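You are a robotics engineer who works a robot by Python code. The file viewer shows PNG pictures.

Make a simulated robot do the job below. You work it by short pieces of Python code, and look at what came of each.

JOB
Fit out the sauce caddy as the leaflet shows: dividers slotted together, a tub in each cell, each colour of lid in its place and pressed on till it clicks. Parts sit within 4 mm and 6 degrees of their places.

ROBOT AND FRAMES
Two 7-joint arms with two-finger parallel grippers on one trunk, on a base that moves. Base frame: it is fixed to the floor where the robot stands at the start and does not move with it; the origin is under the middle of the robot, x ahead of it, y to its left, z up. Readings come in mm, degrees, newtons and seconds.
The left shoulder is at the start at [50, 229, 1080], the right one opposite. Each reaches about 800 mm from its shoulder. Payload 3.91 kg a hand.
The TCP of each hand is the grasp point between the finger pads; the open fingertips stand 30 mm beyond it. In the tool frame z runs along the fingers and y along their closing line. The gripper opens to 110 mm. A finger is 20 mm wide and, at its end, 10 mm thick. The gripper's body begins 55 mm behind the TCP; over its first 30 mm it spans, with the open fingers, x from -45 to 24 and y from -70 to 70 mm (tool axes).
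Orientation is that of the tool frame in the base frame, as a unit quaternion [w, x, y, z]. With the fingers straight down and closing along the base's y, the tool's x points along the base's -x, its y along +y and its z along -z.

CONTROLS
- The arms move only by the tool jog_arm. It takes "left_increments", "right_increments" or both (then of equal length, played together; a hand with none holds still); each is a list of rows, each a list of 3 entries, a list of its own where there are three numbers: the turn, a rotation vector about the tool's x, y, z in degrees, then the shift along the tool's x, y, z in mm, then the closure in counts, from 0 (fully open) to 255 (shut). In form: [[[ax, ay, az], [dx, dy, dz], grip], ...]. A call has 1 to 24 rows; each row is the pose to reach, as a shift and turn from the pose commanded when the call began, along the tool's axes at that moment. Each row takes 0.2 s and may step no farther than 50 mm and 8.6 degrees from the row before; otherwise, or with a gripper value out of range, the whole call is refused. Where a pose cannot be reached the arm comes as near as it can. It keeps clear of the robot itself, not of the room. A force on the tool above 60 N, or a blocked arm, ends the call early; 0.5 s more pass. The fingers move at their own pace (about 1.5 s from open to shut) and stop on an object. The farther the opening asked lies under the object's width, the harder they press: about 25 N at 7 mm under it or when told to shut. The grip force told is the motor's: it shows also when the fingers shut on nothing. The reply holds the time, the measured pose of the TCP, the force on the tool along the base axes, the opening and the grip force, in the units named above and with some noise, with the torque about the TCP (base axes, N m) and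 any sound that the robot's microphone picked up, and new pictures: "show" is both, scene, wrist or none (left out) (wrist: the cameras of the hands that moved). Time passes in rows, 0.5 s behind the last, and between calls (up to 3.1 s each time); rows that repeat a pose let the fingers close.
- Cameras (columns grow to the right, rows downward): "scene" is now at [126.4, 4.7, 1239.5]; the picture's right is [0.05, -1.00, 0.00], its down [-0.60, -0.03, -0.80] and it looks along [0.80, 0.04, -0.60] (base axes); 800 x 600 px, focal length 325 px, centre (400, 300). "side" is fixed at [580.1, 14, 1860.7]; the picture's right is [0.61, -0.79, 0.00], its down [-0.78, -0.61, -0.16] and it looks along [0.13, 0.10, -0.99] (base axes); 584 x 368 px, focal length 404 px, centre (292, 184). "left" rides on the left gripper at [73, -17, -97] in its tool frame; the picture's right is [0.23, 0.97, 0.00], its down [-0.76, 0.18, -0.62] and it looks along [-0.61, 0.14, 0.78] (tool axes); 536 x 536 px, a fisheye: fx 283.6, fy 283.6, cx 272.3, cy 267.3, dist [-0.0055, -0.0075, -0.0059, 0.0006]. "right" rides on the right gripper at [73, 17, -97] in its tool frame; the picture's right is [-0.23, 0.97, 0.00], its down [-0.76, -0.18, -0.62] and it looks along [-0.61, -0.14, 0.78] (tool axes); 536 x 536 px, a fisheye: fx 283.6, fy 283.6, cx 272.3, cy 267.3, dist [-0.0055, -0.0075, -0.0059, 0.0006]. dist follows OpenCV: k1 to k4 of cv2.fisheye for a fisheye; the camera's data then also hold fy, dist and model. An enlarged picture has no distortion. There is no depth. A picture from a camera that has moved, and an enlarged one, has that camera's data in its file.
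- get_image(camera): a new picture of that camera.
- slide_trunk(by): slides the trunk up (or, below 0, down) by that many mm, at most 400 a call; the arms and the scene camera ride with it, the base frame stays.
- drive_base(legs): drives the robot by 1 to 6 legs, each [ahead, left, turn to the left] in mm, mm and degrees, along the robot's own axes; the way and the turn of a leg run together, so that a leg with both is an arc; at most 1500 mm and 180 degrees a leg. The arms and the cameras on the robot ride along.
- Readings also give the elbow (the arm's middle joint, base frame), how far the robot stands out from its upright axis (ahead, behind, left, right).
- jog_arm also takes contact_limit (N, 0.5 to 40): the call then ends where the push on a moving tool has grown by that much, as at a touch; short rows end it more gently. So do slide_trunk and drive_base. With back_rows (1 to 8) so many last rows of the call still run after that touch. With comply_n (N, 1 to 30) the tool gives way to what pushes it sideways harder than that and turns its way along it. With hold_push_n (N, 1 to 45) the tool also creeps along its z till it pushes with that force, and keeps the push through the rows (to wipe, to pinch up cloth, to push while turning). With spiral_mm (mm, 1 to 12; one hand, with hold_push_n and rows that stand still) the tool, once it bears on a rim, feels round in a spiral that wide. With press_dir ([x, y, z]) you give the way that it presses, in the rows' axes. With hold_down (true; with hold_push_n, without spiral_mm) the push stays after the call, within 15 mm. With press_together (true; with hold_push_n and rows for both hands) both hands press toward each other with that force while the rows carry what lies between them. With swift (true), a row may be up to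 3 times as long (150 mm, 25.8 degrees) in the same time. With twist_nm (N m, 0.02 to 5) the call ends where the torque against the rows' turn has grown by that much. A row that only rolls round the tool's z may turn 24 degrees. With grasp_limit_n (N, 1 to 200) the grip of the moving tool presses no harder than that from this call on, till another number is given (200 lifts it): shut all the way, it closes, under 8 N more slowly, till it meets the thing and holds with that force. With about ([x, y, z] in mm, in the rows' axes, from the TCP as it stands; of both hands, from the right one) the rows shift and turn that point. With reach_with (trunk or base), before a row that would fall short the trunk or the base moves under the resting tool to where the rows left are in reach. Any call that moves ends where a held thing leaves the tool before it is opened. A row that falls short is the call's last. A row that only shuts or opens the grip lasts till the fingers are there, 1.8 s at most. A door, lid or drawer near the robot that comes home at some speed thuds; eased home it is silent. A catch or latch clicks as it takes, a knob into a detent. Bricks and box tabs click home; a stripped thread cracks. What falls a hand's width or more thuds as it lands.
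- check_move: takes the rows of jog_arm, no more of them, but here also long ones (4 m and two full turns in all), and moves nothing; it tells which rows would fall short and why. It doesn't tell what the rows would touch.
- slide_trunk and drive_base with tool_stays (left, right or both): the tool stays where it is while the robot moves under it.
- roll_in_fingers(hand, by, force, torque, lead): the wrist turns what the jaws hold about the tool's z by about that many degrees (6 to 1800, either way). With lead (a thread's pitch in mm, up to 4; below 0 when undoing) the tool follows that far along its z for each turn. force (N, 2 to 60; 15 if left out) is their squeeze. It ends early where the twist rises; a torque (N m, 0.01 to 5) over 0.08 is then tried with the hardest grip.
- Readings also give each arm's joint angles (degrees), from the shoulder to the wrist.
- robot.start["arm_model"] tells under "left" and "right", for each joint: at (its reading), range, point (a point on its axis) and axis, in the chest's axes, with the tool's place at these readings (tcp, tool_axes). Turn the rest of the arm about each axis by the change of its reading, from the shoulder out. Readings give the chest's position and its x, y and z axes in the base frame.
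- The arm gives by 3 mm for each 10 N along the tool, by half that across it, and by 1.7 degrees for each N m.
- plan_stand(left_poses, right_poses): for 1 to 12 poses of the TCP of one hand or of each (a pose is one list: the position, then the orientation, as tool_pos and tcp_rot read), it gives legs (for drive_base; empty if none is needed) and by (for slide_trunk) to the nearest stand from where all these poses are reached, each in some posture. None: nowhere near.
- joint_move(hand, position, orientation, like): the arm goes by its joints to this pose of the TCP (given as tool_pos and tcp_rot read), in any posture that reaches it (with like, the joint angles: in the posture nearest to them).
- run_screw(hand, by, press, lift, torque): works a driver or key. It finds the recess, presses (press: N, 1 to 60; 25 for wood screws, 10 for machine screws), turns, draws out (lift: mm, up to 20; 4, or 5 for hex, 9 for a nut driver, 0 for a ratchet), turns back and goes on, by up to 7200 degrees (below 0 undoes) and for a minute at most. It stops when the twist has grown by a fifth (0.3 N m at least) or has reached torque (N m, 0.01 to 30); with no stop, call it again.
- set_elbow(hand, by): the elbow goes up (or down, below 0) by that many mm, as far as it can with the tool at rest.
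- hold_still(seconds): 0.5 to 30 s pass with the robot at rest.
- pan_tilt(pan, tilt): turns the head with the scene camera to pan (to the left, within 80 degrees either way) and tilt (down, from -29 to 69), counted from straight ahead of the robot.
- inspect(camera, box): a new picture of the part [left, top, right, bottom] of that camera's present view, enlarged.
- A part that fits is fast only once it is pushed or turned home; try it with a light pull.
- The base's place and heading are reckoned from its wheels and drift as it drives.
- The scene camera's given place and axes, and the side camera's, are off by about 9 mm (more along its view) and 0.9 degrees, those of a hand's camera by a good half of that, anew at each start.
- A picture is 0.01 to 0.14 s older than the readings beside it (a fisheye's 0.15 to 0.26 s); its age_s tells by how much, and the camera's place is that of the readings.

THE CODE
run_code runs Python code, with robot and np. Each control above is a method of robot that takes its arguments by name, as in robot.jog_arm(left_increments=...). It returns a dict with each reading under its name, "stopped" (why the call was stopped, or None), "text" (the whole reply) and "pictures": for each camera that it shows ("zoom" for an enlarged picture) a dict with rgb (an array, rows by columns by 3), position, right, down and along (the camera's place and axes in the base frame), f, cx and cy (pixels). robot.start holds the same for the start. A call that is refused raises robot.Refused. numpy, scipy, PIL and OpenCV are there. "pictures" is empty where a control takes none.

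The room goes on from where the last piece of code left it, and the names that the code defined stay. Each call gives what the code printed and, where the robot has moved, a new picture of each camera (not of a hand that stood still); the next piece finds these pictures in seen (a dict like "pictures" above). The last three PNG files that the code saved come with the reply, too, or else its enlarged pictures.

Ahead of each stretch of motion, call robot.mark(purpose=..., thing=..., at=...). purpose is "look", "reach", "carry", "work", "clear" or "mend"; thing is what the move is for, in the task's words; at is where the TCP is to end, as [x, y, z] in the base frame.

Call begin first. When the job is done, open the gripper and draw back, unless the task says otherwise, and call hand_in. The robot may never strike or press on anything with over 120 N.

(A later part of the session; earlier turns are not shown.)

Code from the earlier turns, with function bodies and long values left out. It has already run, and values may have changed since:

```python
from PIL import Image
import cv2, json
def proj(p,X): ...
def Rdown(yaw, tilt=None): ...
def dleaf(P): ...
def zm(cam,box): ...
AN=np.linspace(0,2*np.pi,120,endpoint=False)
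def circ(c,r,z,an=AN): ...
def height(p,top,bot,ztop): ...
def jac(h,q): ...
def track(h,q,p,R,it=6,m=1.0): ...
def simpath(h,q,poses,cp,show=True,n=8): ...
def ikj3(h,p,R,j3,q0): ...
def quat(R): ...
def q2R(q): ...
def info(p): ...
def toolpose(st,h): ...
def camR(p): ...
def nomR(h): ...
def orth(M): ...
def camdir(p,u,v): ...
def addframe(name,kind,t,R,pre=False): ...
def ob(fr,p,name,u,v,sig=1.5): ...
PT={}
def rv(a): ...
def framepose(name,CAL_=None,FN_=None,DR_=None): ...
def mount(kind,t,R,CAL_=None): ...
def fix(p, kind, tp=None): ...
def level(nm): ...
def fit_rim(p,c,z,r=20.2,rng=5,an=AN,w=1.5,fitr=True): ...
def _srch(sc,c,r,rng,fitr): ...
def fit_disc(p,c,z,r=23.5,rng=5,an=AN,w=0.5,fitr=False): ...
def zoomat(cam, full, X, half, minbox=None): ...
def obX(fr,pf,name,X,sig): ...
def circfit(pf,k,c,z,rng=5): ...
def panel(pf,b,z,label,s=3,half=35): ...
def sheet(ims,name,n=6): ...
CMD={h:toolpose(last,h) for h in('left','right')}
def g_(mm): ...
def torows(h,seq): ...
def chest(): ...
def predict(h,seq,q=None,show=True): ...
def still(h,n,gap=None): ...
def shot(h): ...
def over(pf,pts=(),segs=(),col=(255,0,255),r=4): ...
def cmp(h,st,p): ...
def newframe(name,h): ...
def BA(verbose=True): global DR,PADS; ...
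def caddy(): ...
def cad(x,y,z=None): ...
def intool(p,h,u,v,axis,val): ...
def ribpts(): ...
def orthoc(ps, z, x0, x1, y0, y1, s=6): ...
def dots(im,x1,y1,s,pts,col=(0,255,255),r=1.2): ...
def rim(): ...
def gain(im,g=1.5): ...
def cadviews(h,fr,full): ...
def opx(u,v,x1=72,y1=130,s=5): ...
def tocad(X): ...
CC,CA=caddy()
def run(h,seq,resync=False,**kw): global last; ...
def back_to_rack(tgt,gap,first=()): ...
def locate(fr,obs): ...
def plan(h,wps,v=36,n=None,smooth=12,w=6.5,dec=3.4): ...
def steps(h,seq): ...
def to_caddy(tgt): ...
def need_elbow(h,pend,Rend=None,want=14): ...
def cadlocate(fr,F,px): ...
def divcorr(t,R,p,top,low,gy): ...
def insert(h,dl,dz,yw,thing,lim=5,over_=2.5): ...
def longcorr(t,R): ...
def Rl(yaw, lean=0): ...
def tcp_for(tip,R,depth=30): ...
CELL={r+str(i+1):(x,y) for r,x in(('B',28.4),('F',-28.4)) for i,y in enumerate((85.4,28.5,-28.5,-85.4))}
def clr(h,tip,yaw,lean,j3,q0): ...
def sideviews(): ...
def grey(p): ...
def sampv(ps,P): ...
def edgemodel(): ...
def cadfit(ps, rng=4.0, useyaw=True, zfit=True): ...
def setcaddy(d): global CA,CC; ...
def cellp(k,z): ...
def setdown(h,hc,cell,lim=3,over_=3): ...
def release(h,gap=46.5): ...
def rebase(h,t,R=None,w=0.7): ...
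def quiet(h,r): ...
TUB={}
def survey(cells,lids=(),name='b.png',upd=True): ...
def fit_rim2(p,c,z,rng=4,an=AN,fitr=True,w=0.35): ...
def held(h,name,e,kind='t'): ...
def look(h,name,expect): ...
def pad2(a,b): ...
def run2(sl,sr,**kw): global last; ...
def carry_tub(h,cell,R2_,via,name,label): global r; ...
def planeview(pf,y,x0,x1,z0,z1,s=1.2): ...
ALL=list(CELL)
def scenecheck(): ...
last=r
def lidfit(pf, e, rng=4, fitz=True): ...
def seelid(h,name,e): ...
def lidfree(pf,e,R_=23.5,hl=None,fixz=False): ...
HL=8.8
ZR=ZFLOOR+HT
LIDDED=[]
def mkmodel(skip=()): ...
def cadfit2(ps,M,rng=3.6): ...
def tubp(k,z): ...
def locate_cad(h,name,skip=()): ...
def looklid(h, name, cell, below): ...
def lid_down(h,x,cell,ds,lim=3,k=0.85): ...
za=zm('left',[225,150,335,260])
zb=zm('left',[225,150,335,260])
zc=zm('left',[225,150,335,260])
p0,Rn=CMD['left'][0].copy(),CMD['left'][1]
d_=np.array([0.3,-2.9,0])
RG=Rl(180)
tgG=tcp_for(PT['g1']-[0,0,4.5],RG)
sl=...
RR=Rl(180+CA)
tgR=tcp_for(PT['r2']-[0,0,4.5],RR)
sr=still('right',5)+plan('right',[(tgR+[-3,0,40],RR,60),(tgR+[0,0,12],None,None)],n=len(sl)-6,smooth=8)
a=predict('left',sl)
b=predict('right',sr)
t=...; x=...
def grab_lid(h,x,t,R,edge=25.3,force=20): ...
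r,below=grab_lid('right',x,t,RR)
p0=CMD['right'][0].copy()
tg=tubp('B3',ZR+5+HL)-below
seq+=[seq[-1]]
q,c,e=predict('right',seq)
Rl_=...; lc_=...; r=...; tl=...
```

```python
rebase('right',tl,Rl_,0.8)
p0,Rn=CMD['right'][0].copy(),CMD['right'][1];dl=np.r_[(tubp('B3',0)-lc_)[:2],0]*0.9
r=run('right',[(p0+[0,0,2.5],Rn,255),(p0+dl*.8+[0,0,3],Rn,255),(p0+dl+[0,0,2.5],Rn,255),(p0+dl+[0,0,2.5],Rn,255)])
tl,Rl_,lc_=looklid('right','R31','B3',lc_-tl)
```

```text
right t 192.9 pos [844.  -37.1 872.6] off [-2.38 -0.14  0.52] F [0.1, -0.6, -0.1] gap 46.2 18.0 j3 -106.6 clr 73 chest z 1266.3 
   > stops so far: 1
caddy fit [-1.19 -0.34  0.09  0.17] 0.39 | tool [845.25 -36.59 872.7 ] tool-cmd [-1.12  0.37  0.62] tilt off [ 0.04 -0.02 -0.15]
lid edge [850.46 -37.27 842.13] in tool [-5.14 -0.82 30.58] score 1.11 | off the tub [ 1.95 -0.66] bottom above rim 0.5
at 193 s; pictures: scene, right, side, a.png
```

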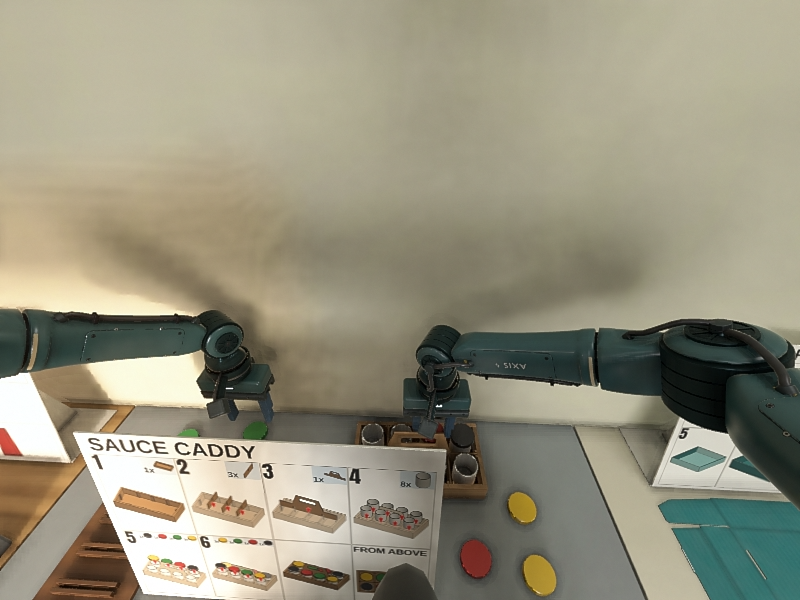

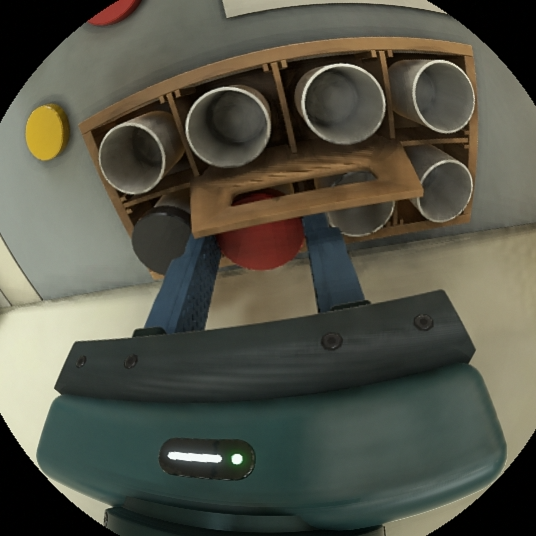

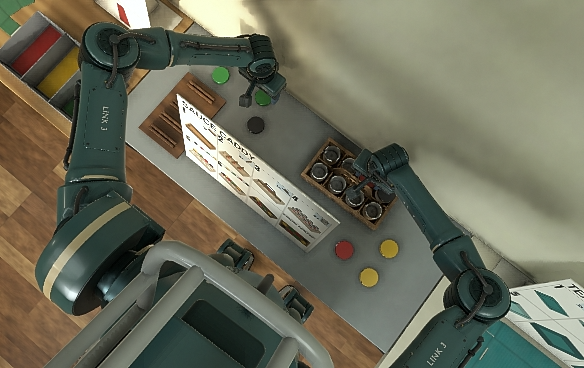

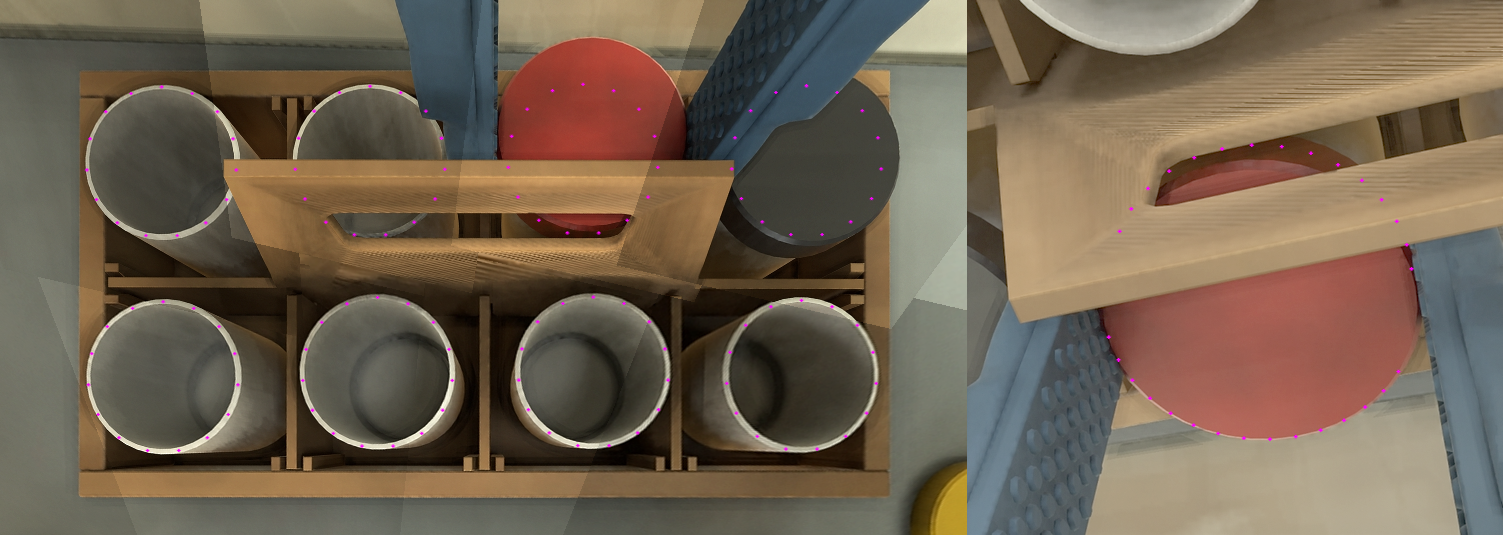

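```python
def T0(p,h): return fix(p,h,(np.zeros(3),Rdown(180)))   # picture in a frame at the TCP with level axes
zn=T0(zm('right',[215,165,305,255]),'right');zf=T0(zm('right',[215,200,305,290]),'right')
def lidover(p,c):
    im=np.clip(255*(p['rgb']/255.)**0.55,0,255).astype(np.uint8)
    for rr,zz,col in((23.5,c[2],(0,255,255)),(23.5,c[2]-HL,(0,255,0)),(22.5,c[2]+1,(255,255,0))):
        for P in circ(c,rr,zz,AN[::2]):
            u,v=proj(p,P)[0]-.5;cv2.circle(im,(int(u*16),int(v*16)),14,col,-1,cv2.LINE_AA,4)
    return im
c=np.array([2.1,0.15,-27.0])
Image.fromarray(cv2.resize(np.hstack([lidover(zn,c),lidover(zf,c)]),None,fx=1.4,fy=1.4,interpolation=cv2.INTER_CUBIC)).save('a.png')
```

```text
at 193 s; pictures: a.png
```

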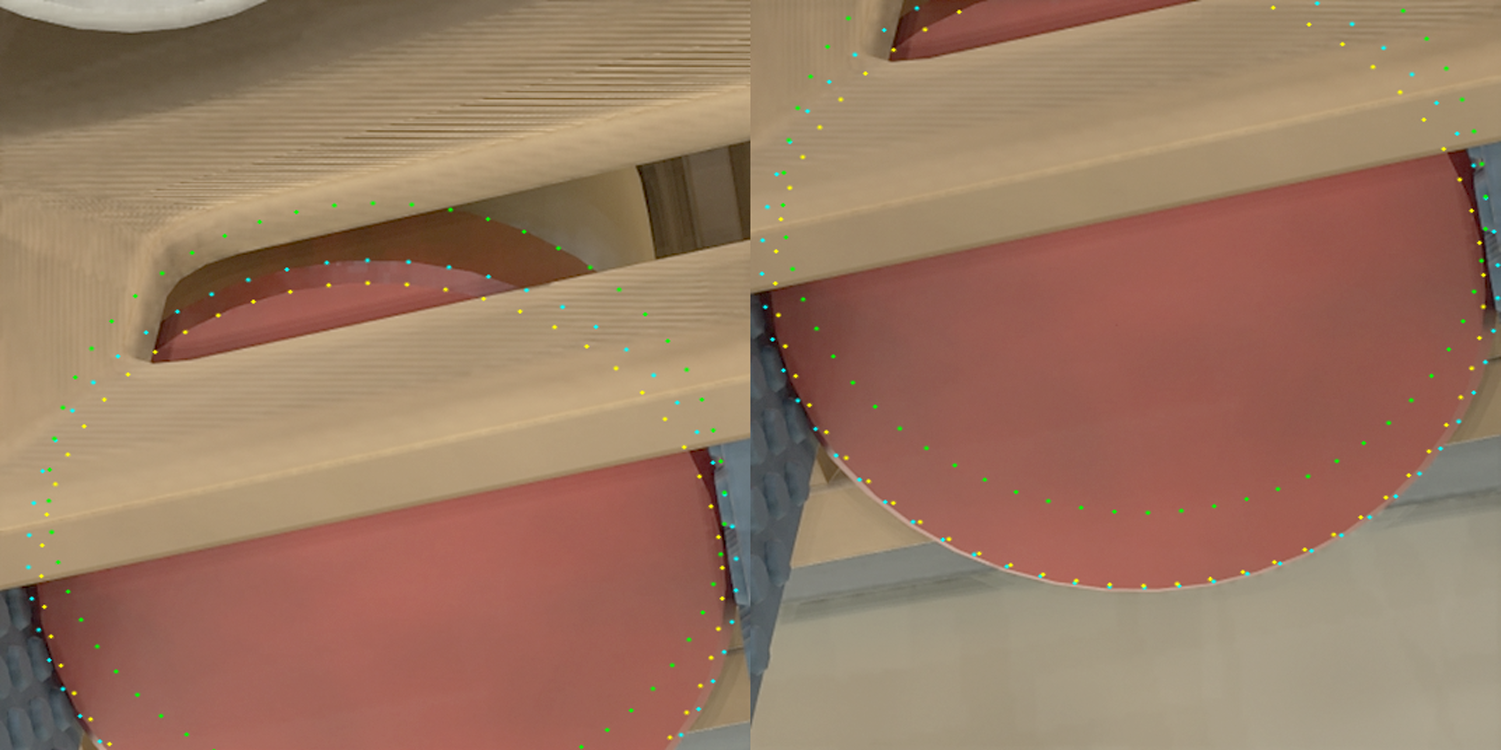

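```python
def lid_press(h,x,cell,k=0.7,lim=8):
    p0=CMD[h][0].copy();Rn=CMD[h][1];dl=np.r_[(tubp(cell,0)-x)[:2],0]*k;gap=x[2]-HL-ZR
    robot.mark(purpose='work',thing='lid: press on till it clicks',at=(p0+dl-[0,0,gap+6]).tolist())
    r=run(h,[(p0+dl+[0,0,-d],Rn,255) for d in [gap*.45]+[gap+d for d in(-0.5,2,4.5,6.5,8.5,10,11)]],contact_limit=lim)
    t=toolpose(r,h)[0];print('tool went',round(p0[2]-t[2]-gap,1),'past the rim; snap' ,'snap' in r['text']);return r
x=tl+np.array([1.95,0.15,-26.4]);print(x-tubp('B3',ZR))
rebase('right',np.r_[CMD['right'][0][:2],tl[2]],None,0.7)
r=lid_press('right',x,'B3',k=0.6)
t2,R2,full,im=locate_cad('right','R32',('B3',));Image.fromarray(im).save('a.png');print('lid now',tocad(t2+[1.95,0.15,-26.4])[:2]-CELL['B3'],t2[2]-26.4)
```

```text
[-1.31  0.17 13.5 ]
right t 195.1 pos [845.6 -36.6 863. ] off [-1.56  0.46  6.19] F [-0.5, 0.5, 0.7] gap 46.2 18.9 j3 -106.9 clr 77 chest z 1266.2 STOP stopped in row 8 (right hand): the force on the tool changed by as much as was asked; the 
   > heard: snap
   > stops so far: 1
   cmd now [847.16 -37.06 863.  ] row 5
tool went 4.8 past the rim; snap True
caddy fit [0.09 0.19 0.3  0.05] 0.38 | tool [845.91 -35.94 862.12] tool-cmd [-1.25  1.12 -0.88] tilt off [ 0.09 -0.09 -0.01]
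lid now [0.11 2.59] 835.7193598125206
at 195 s; pictures: scene, right, side, a.png
```

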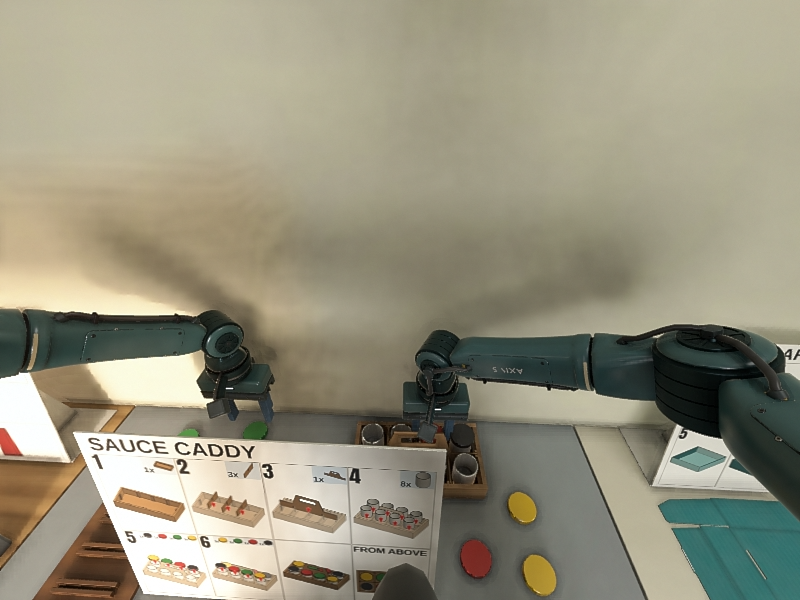

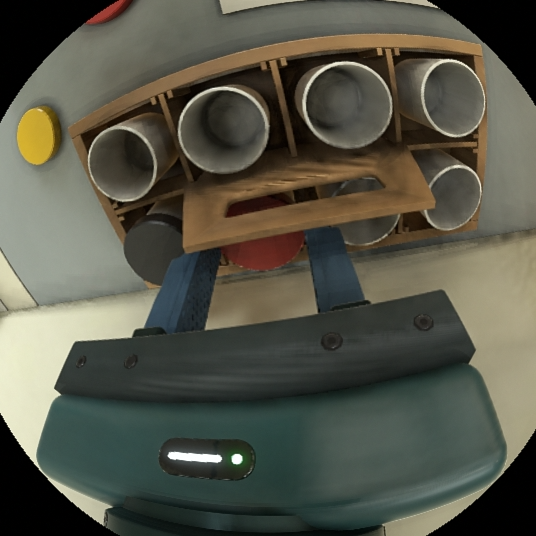

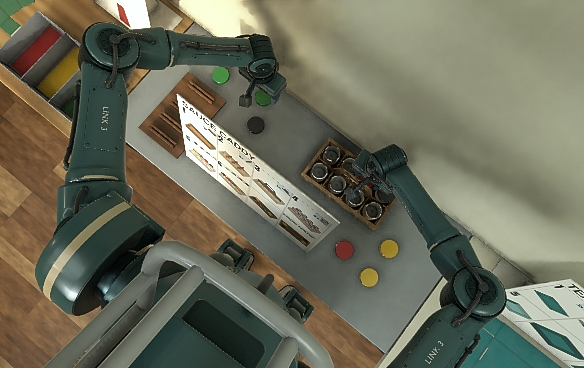

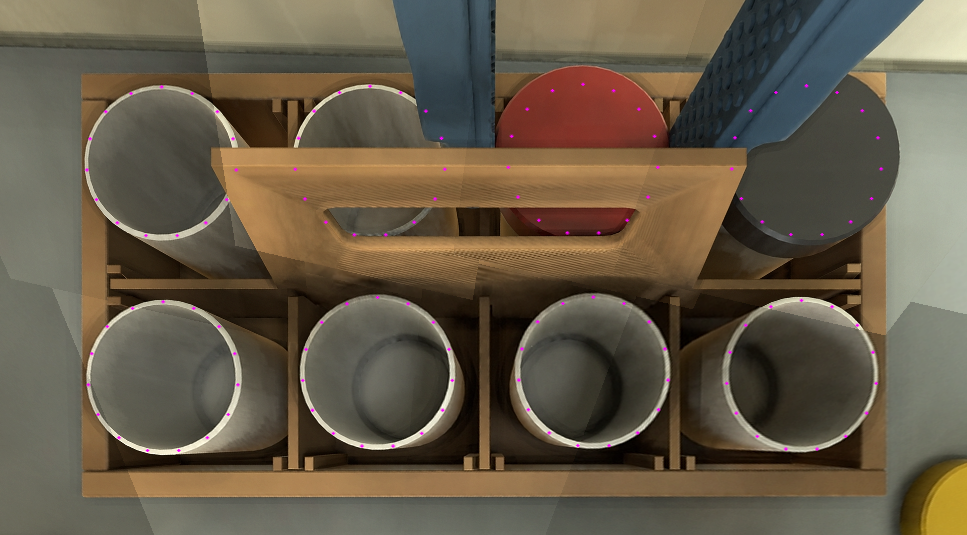

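```python
LIDDED.append('B3')
def let_go(h,shift,gap=49.6):
    p0,Rn=CMD[h][0].copy(),CMD[h][1];p1=p0+np.r_[shift,0.]
    seq=([(p1+[0,0,.4],Rn,255),(p1,Rn,255)] if np.linalg.norm(shift)>0.5 else [])+[(p1 if np.linalg.norm(shift)>0.5 else p0,Rn,g_(gap))]
    return run(h,seq)
robot.mark(purpose='clear',thing='red lid',at=(CMD['right'][0]+[0,0,30]).tolist())
r=let_go('right',np.array([0,-2.2]))
p0=CMD['right'][0].copy();RY=Rl(205);tgY=tcp_for(PT['y2']-[0,0,7],RY)
if r['right_finger_gap']>48.5:
    sr=plan('right',[(p0+[0,0,20],None,None),(p0+[3,-35,34],None,None),((838,-150,892),Rl(188),60),(tgY+[15,-5,55],RY,None),(tgY+[0,0,40],RY,None)],v=30,smooth=7)
    sl=plan('left',[(tgG+[0,0,35],RG,None),(tgG+[0,0,12],None,None)],n=len(sr),smooth=6)
    a=predict('left',sl);b=predict('right',sr);print(steps('left',sl),steps('right',sr))
    robot.mark(purpose='reach',thing='green lid',at=tgG.tolist())
    if min(a[1],b[1])>15:
        r=run2(sl,sr);x,t=seelid('left','L33',PT['g1']);survey([k for k in ALL if k not in LIDDED],LIDDED);need_elbow('left',tgG)
```

```text
right t 196.2 pos [845.  -40.9 864.2] off [-2.16 -1.64  1.2 ] F [-0.5, 0.0, 0.2] gap 49.3 0.1 j3 -107.0 clr 76 chest z 1266.3 
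   > stops so far: 1
predict: clear [48, 46, 43, 40, 37, 34, 31, 28, 25, 23, 23] err 0.0 q [  76.   41. -118.   70.   93.  -52.   30.] sw 26
predict: clear [76, 73, 76, 87, 105, 117, 121, 119, 119, 114, 114] err 0.0 q [  76.   45. -116.  105. -112.   59. -136.] sw 15
(np.float64(6.3), np.float64(0.0)) (np.float64(29.6), np.float64(5.3))
left t 198.8 pos [866.  326.7 827.9] off [ 0.78 -0.31  1.78] F [-0.4, 0.2, -0.2] gap 59.8 0.1 j3 -116.7 clr 23 chest z 1266.3 
   > stops so far: 1
right t 198.8 pos [ 743.9 -193.9  851.7] off [-1.17 -0.12  0.08] F [-0.1, -0.6, 0.4] gap 60.1 0.0 j3 -114.6 clr 112 chest z 1266.3 
   > stops so far: 1
lid at [864.73 327.51 789.59] vs expected [-0.49  0.5   0.97] score 1.23 | tool [865.88 326.74 827.53] tool-cmd [ 0.67 -0.26  1.41]
caddy shift [-0.   -0.03 -0.03  0.04] 0.47
caddy [818.8  -10.69 818.57] 1.358875523372468
B1 off its cell by [0.11 1.23] score 16.0
B2 off its cell by [0.22 2.18] score 12.0
F1 off its cell by [-0.93  0.89] score 16.4
F2 off its cell by [0.25 0.16] score 15.7
F3 off its cell by [ 0.31 -0.88] score 14.9
F4 off its cell by [-0.62  0.09] score 14.8
B4 off its cell by [ 0.39 -5.9 ] score 6.6
B3 off its cell by [-0.81 -1.21] score 8.9
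predict: clear [21, 19, 17, 16, 15] err 0.0 q [  74.   40. -116.   67.   92.  -52.   29.] sw 26
at 199 s; pictures: scene, right, left, side, c.png, b.png
```

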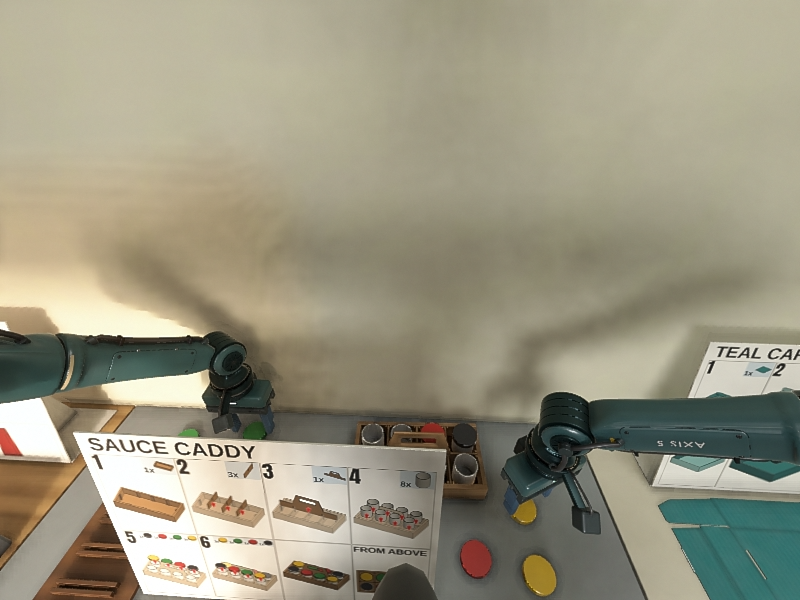

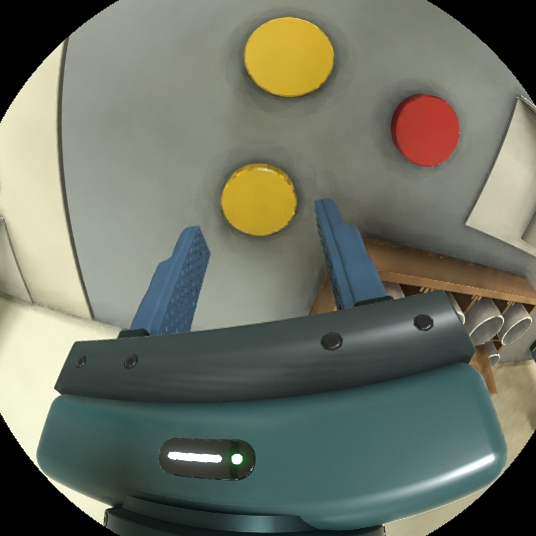

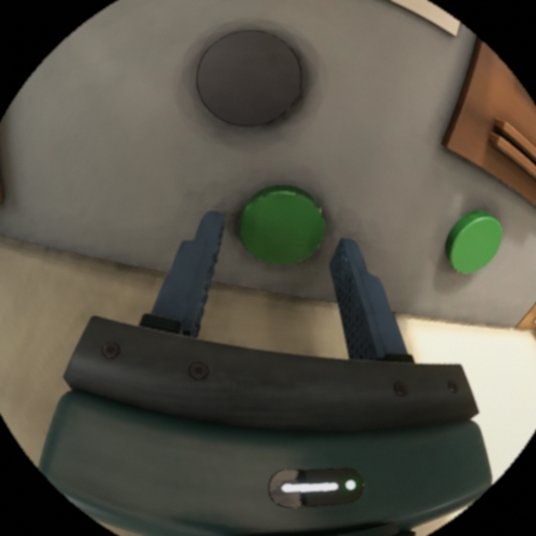

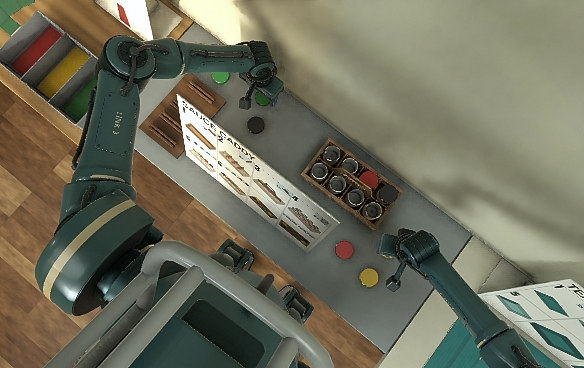

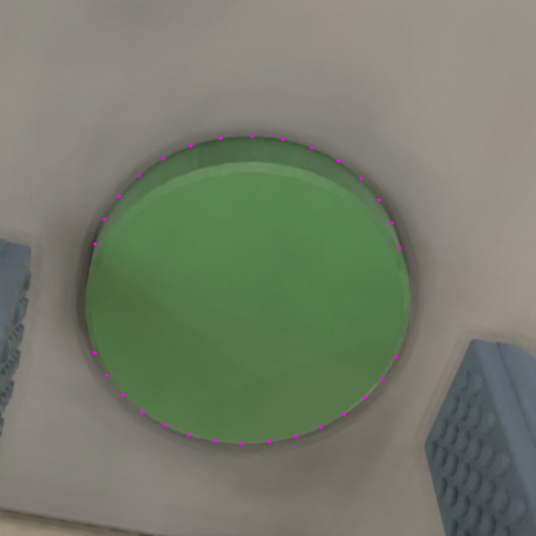

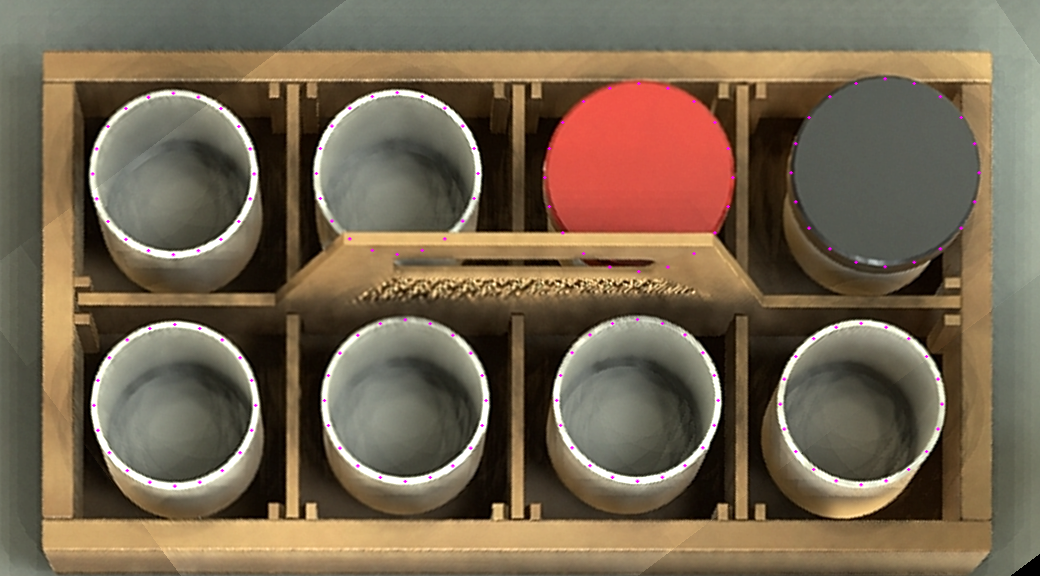

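```python
r,below=grab_lid('left',x,t,RG,edge=26)
def inhand(h,below):
    R=CMD[h][1];full=robot.get_image(camera=h)['pictures'][h];F=fix(full,h,(np.zeros(3),R));pf=fix(zoomat(h,F,below-[0,0,4],30),h,(np.zeros(3),R))
    x,s,im=lidfit(pf,below,rng=3);print('in hand (base axes)',x,'in tool',R.T@x,'score',round(s,2));Image.fromarray(im).save('c.png');return x
p0=CMD['left'][0].copy();tg=tubp('B2',ZR+7+HL)-below;RB=Rl(180+CA)
robot.mark(purpose='carry',thing='green lid onto the back row, second tub',at=(tg-[0,0,13]).tolist())
# the lid is measured in the fingers where the path passes beside the caddy, before the handle hides it
seq=plan('left',[(p0+[0,0,35],None,None),(p0+[-6,-50,74],RB,None),(tg+[8,125,14],None,None)],v=32,smooth=8)
q,c,e=predict('left',seq);print(steps('left',seq))
if 44<r['left_finger_gap']<48 and c>12 and e<1:
    r=run('left',seq);below=inhand('left',below)
```

```text
to the grip [ -1.15   0.77 -12.32] (seen 37.9 )
left t 200.4 pos [865.6 327.4 816.9] off [ 1.54 -0.37  3.11] F [-0.1, -0.5, 0.0] gap 46.0 19.5 j3 -116.5 clr 17 chest z 1266.3 
   > stops so far: 1
predict: clear [20, 33, 45, 56, 60, 63, 66, 68, 68, 68] err 0.0 q [  83.   26. -115.   81.   88.  -61.   59.] sw 18
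(np.float64(30.8), np.float64(0.6))
left t 202.7 pos [854.4 145.7 889.9] off [-0.28  0.05  1.3 ] F [0.6, -0.1, -0.3] gap 46.0 19.5 j3 -116.0 clr 72 chest z 1265.9 
   > stops so far: 1
in hand (base axes) [  0.75  -0.13 -28.49] in tool [-0.75 -0.15 28.49] score 1.39
at 203 s; pictures: scene, left, side, c.png
```

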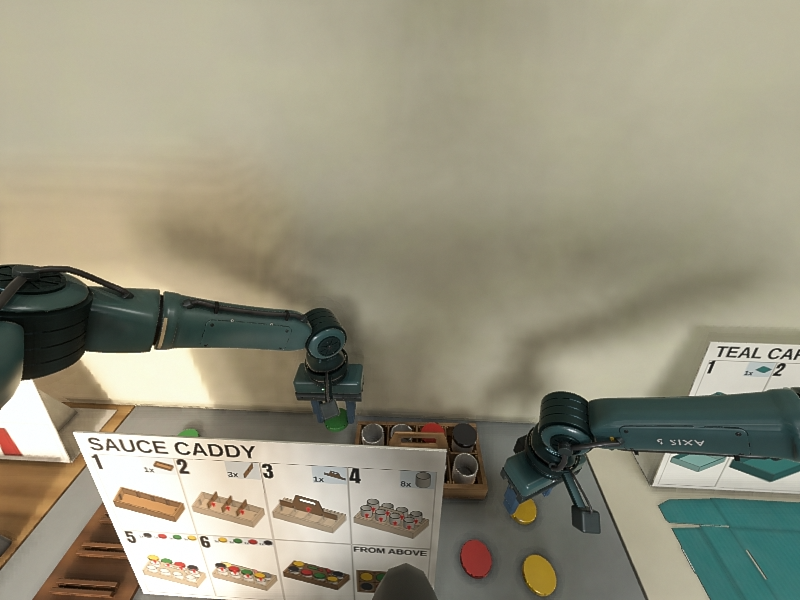

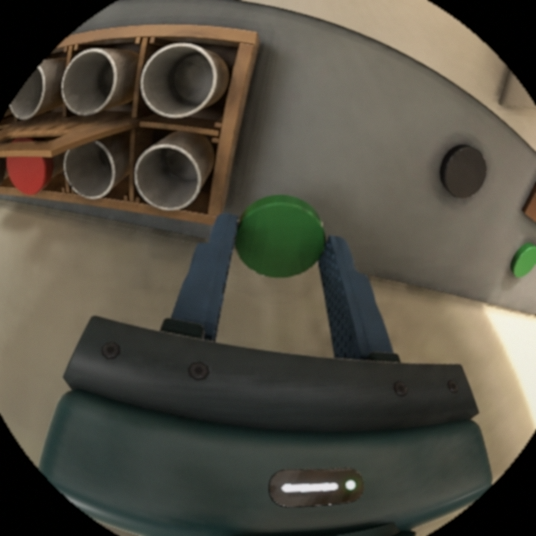

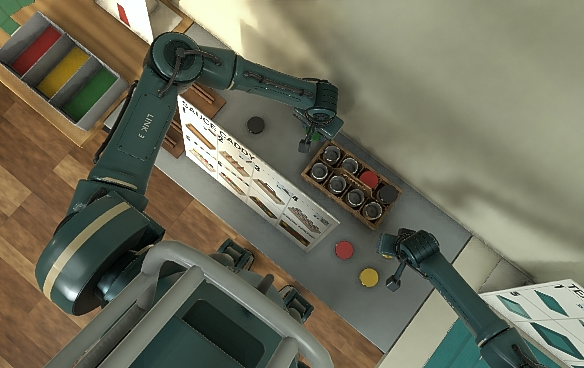

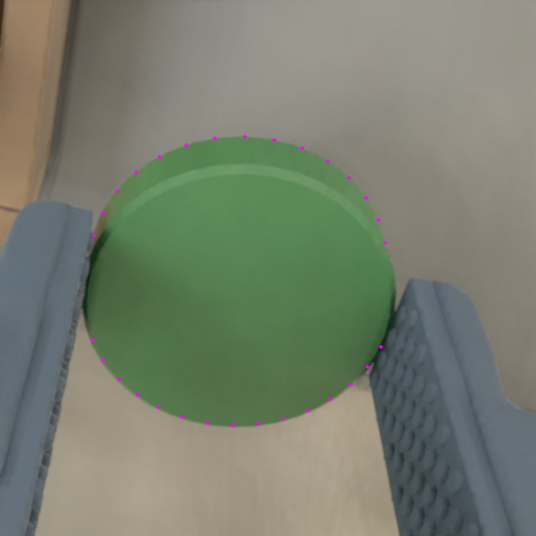

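```python
def hover_locate(h,name,cell,below):
    t2,R2,full,im=locate_cad(h,name,(cell,));x=t2+below;F=fix(full,h,name);pf=fix(zoomat(h,F,x-[0,0,4],30),h,name)
    Image.fromarray(np.hstack([im[:535],lidover(pf,x)[:535]])).save('a.png');print('lid off the tub',(x-tubp(cell,ZR))[:2],'bottom above rim',round(x[2]-HL-ZR,1));return t2,R2,x
tg=tubp('B2',ZR+5.5+HL)-below
seq=plan('left',[(tg+[6,40,12],None,None),(tg+[1,4,7],None,None),(tg,None,None)],v=26,smooth=6);seq+=[seq[-1]]
q,c,e=predict('left',seq)
r=run('left',seq);tl,Rl_,x=hover_locate('left','L34','B2',below)
```

```text
predict: clear [70, 71, 71, 71, 69, 66, 63, 62, 62] err 0.0 q [  80.    6. -114.   69.   89.  -63.   67.] sw 16
left t 204.6 pos [847.5  20.2 878.4] off [ 1.57 -0.58  2.81] F [0.3, -1.3, 0.3] gap 46.0 19.6 j3 -113.6 clr 63 chest z 1262.6 
   > stops so far: 1
caddy fit [ 1.1   0.47 -0.26  0.07] 0.38 | tool [846.1   20.32 878.35] tool-cmd [ 0.17 -0.46  2.75] tilt off [0.28 0.18 0.13]
lid off the tub [ 0.17 -0.46] bottom above rim 8.3
at 205 s; pictures: scene, left, side, a.png
```

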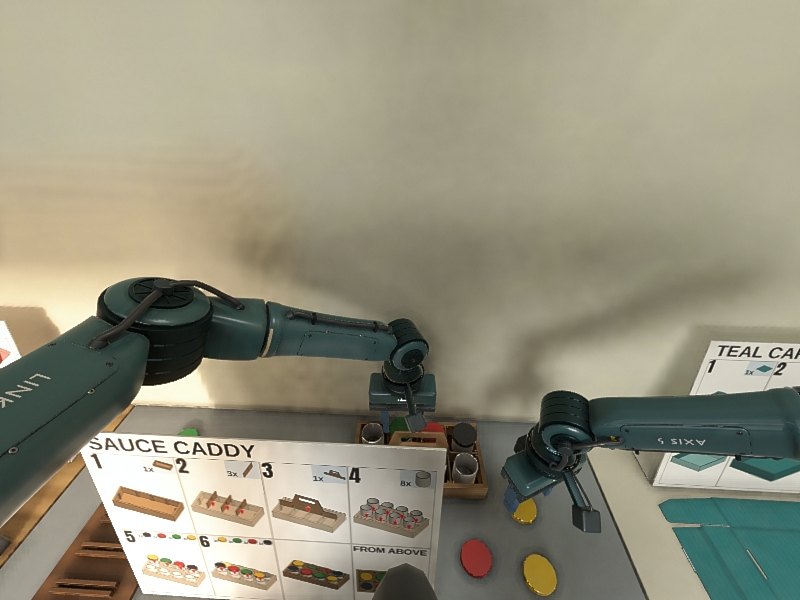

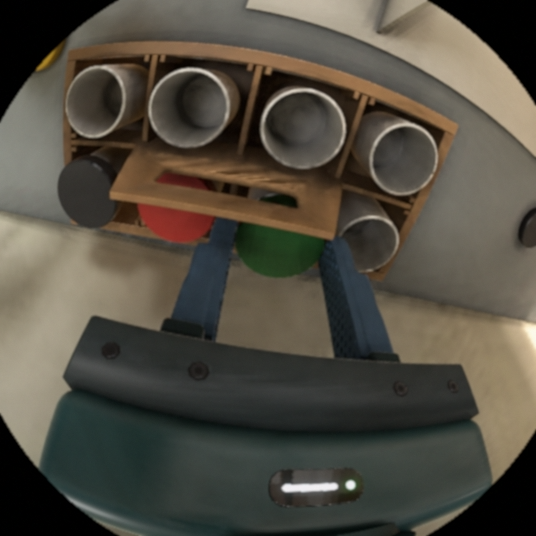

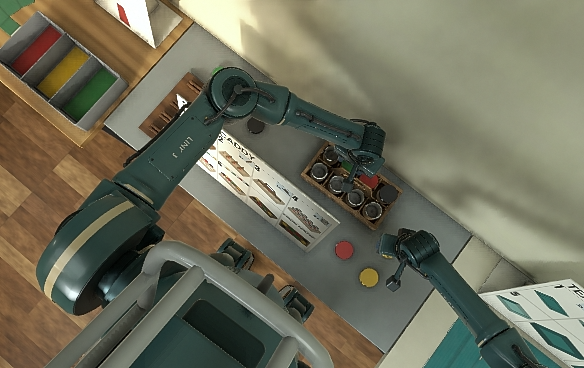

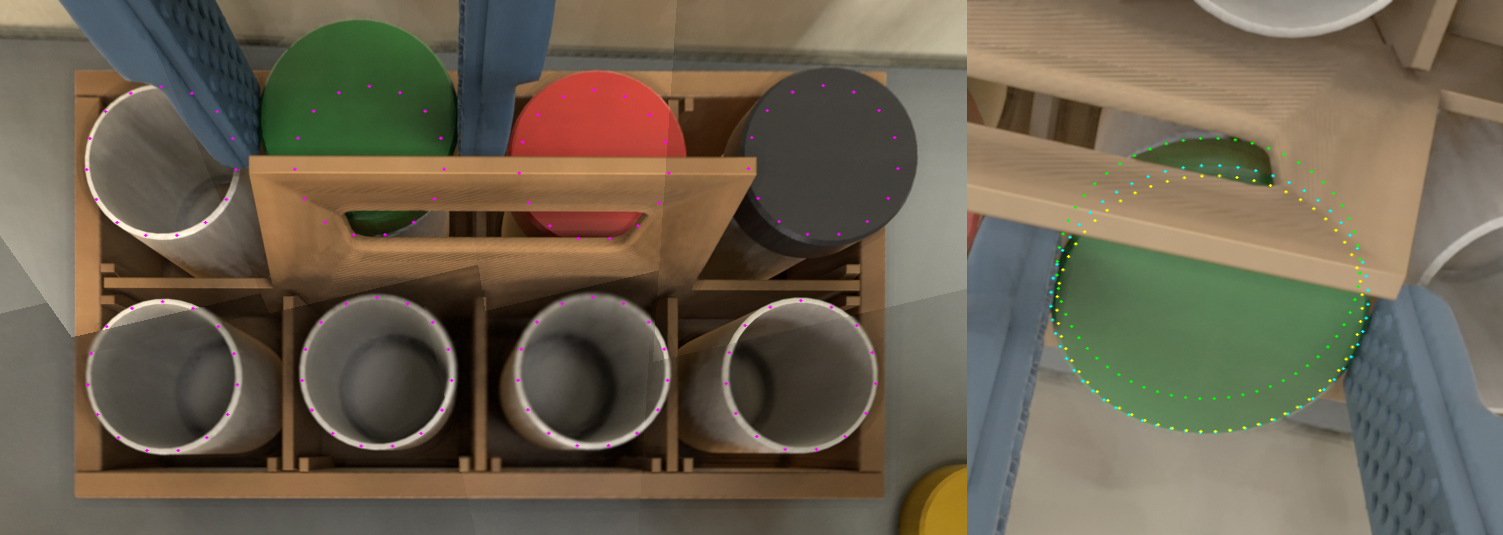

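```python
rebase('left',np.r_[CMD['left'][0][:2],tl[2]],None,0.9)
r=lid_press('left',x,'B2',k=0.0)
tl,Rl_,x=hover_locate('left','L35','B2',below);print('lid now',tocad(x)[:2]-CELL['B2'],x[2])
```

```text
left t 206.7 pos [847.7  21.3 863.7] off [1.77 0.52 4.88] F [-0.2, 0.0, 1.3] gap 46.0 19.5 j3 -113.7 clr 53 chest z 1262.5 STOP stopped in row 8 (left hand): the force on the tool changed by as much as was asked; the c
   > heard: snap
   > stops so far: 1
   cmd now [845.93  20.78 863.7 ] row 5
tool went 6.1 past the rim; snap True
caddy fit [ 0.65  0.46 -0.47  0.12] 0.37 | tool [846.64  20.71 863.51] tool-cmd [ 0.71 -0.07 -0.19] tilt off [0.34 0.11 0.11]
lid off the tub [ 0.71 -0.07] bottom above rim -6.6
lid now [0.93 2.09] 835.0183739275678
at 207 s; pictures: scene, left, side, a.png
```

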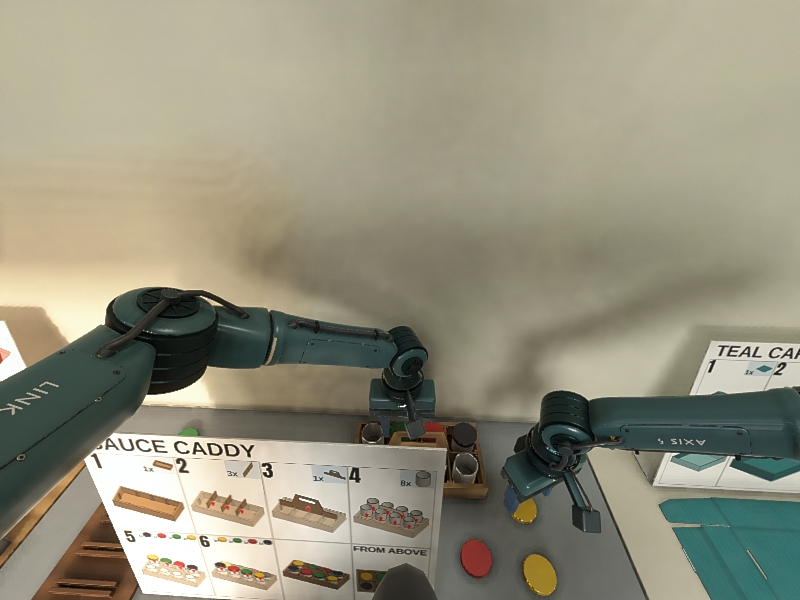

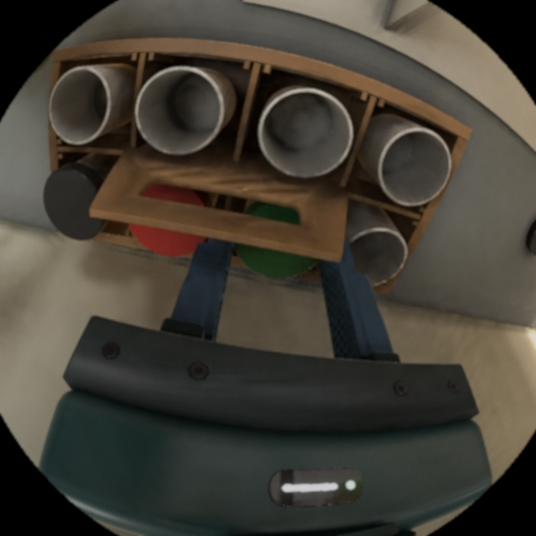

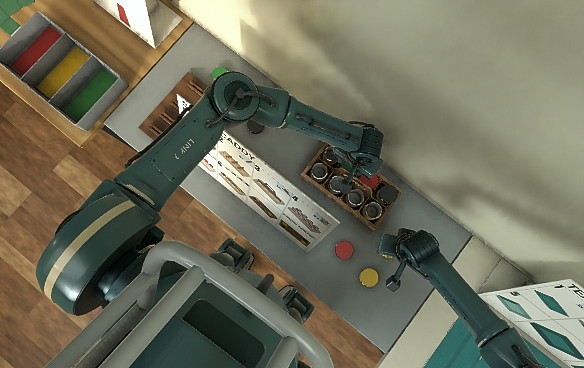

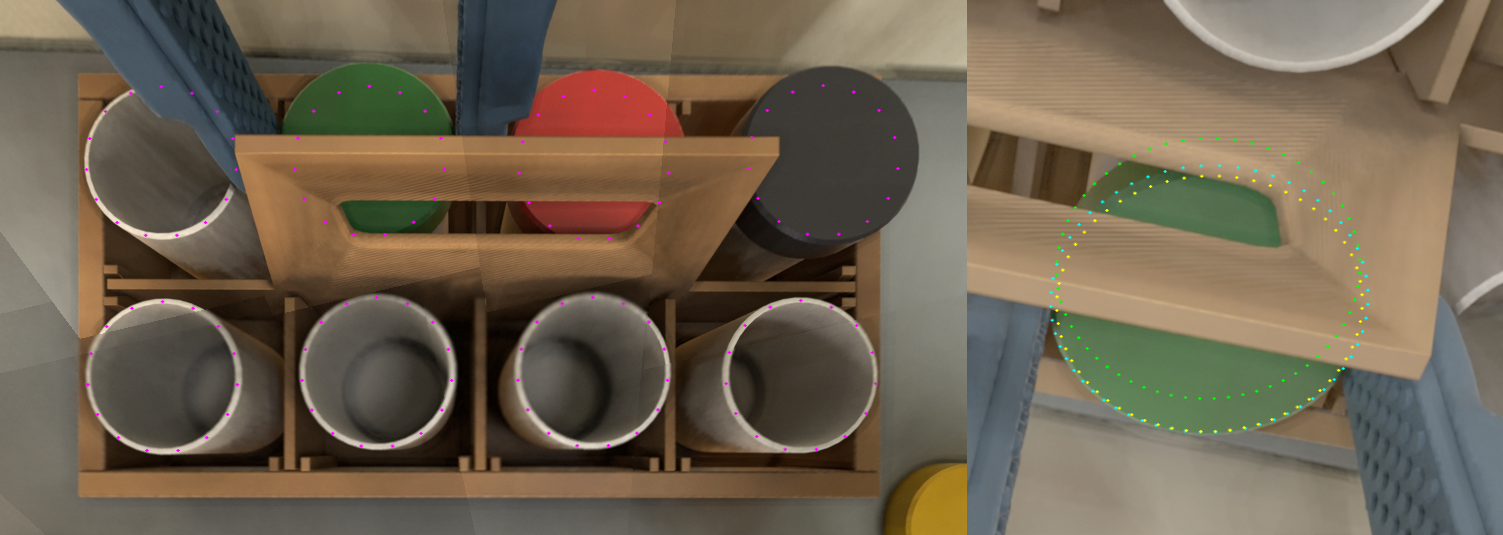

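```python
LIDDED.append('B2');TUB['B2']=tocad(x)[:2]
robot.mark(purpose='clear',thing='green lid',at=(CMD['left'][0]+[0,0,30]).tolist())
r=let_go('left',np.zeros(2),49.6)
p0=CMD['left'][0].copy();RG=Rl(180+CA);tgG=tcp_for(PT['g2']-[0,0,4],RG)
if r['left_finger_gap']>48.5:
    sl=plan('left',[(p0+[0,0,22],None,None),(p0+[4,40,36],None,None),((850,150,900),None,60),(tgG+[0,-50,68],RG,None),(tgG+[0,0,38],RG,None)],v=36,smooth=7)
    sr=plan('right',[(tgY+[0,0,14],RY,None)],n=5)
    a=predict('left',sl);b=predict('right',sr);print(steps('left',sl),steps('right',sr))
    robot.mark(purpose='reach',thing='yellow lid',at=tgY.tolist())
    if min(a[1],b[1])>15:
        r=run2(sl,sr);x,t=seelid('right','R36',PT['y2']);survey([k for k in ALL if k not in LIDDED],LIDDED)
```

```text
left t 207.3 pos [845.5  21.2 863.5] off [-0.43  0.42 -0.2 ] F [0.5, 0.5, 2.1] gap 49.5 0.1 j3 -113.8 clr 53 chest z 1262.6 
   > left_mean force: [0.28, -0.04, 1.1]
   > right_mean force: [-0.09, 0.18, -0.12]
   > stops so far: 1
predict: clear [60, 71, 72, 72, 72, 69, 64, 59, 54, 49, 46, 48, 54, 57, 59, 59] err 0.0 q [  78.   56. -116.   67.   99.  -54.   12.] sw 28
predict: clear [114, 115, 116, 116, 116] err 0.0 q [  73.   43. -116.  102. -113.   57. -136.] sw 16
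(np.float64(35.1), np.float64(0.0)) (np.float64(9.0), np.float64(0.0))
left t 210.9 pos [842.9 462.2 854.9] off [0.76 0.9  2.28] F [0.5, 0.1, 1.6] gap 60.4 0.0 j3 -115.0 clr 60 chest z 1265.1 
   > stops so far: 1
right t 210.9 pos [ 743.6 -194.2  825.2] off [-1.47 -0.42 -0.42] F [0.4, -0.5, -0.1] gap 60.1 0.0 j3 -116.4 clr 114 chest z 1265.1 
   > stops so far: 1
lid at [ 744.28 -194.92  789.84] vs expected [-0.78 -1.14  1.22] score 1.41 | tool [ 744.1  -193.68  825.57] tool-cmd [-0.97  0.1  -0.05]
caddy shift [-0.01  0.19 -0.09  0.  ] 0.45
caddy [818.82 -10.62 818.57] 1.3584872537011259
B1 off its cell by [-0.2   2.03] score 16.1
F1 off its cell by [-0.93  0.8 ] score 16.3
F2 off its cell by [0.17 0.16] score 15.6
F3 off its cell by [ 0.31 -0.88] score 15.1
F4 off its cell by [-0.7   0.02] score 15.1
B4 off its cell by [ 0.39 -5.9 ] score 6.6
B3 off its cell by [-1.23 -3.3 ] score 8.3
B2 off its cell by [0.59 2.71] score 7.8
at 211 s; pictures: scene, right, left, side, c.png, b.png
```

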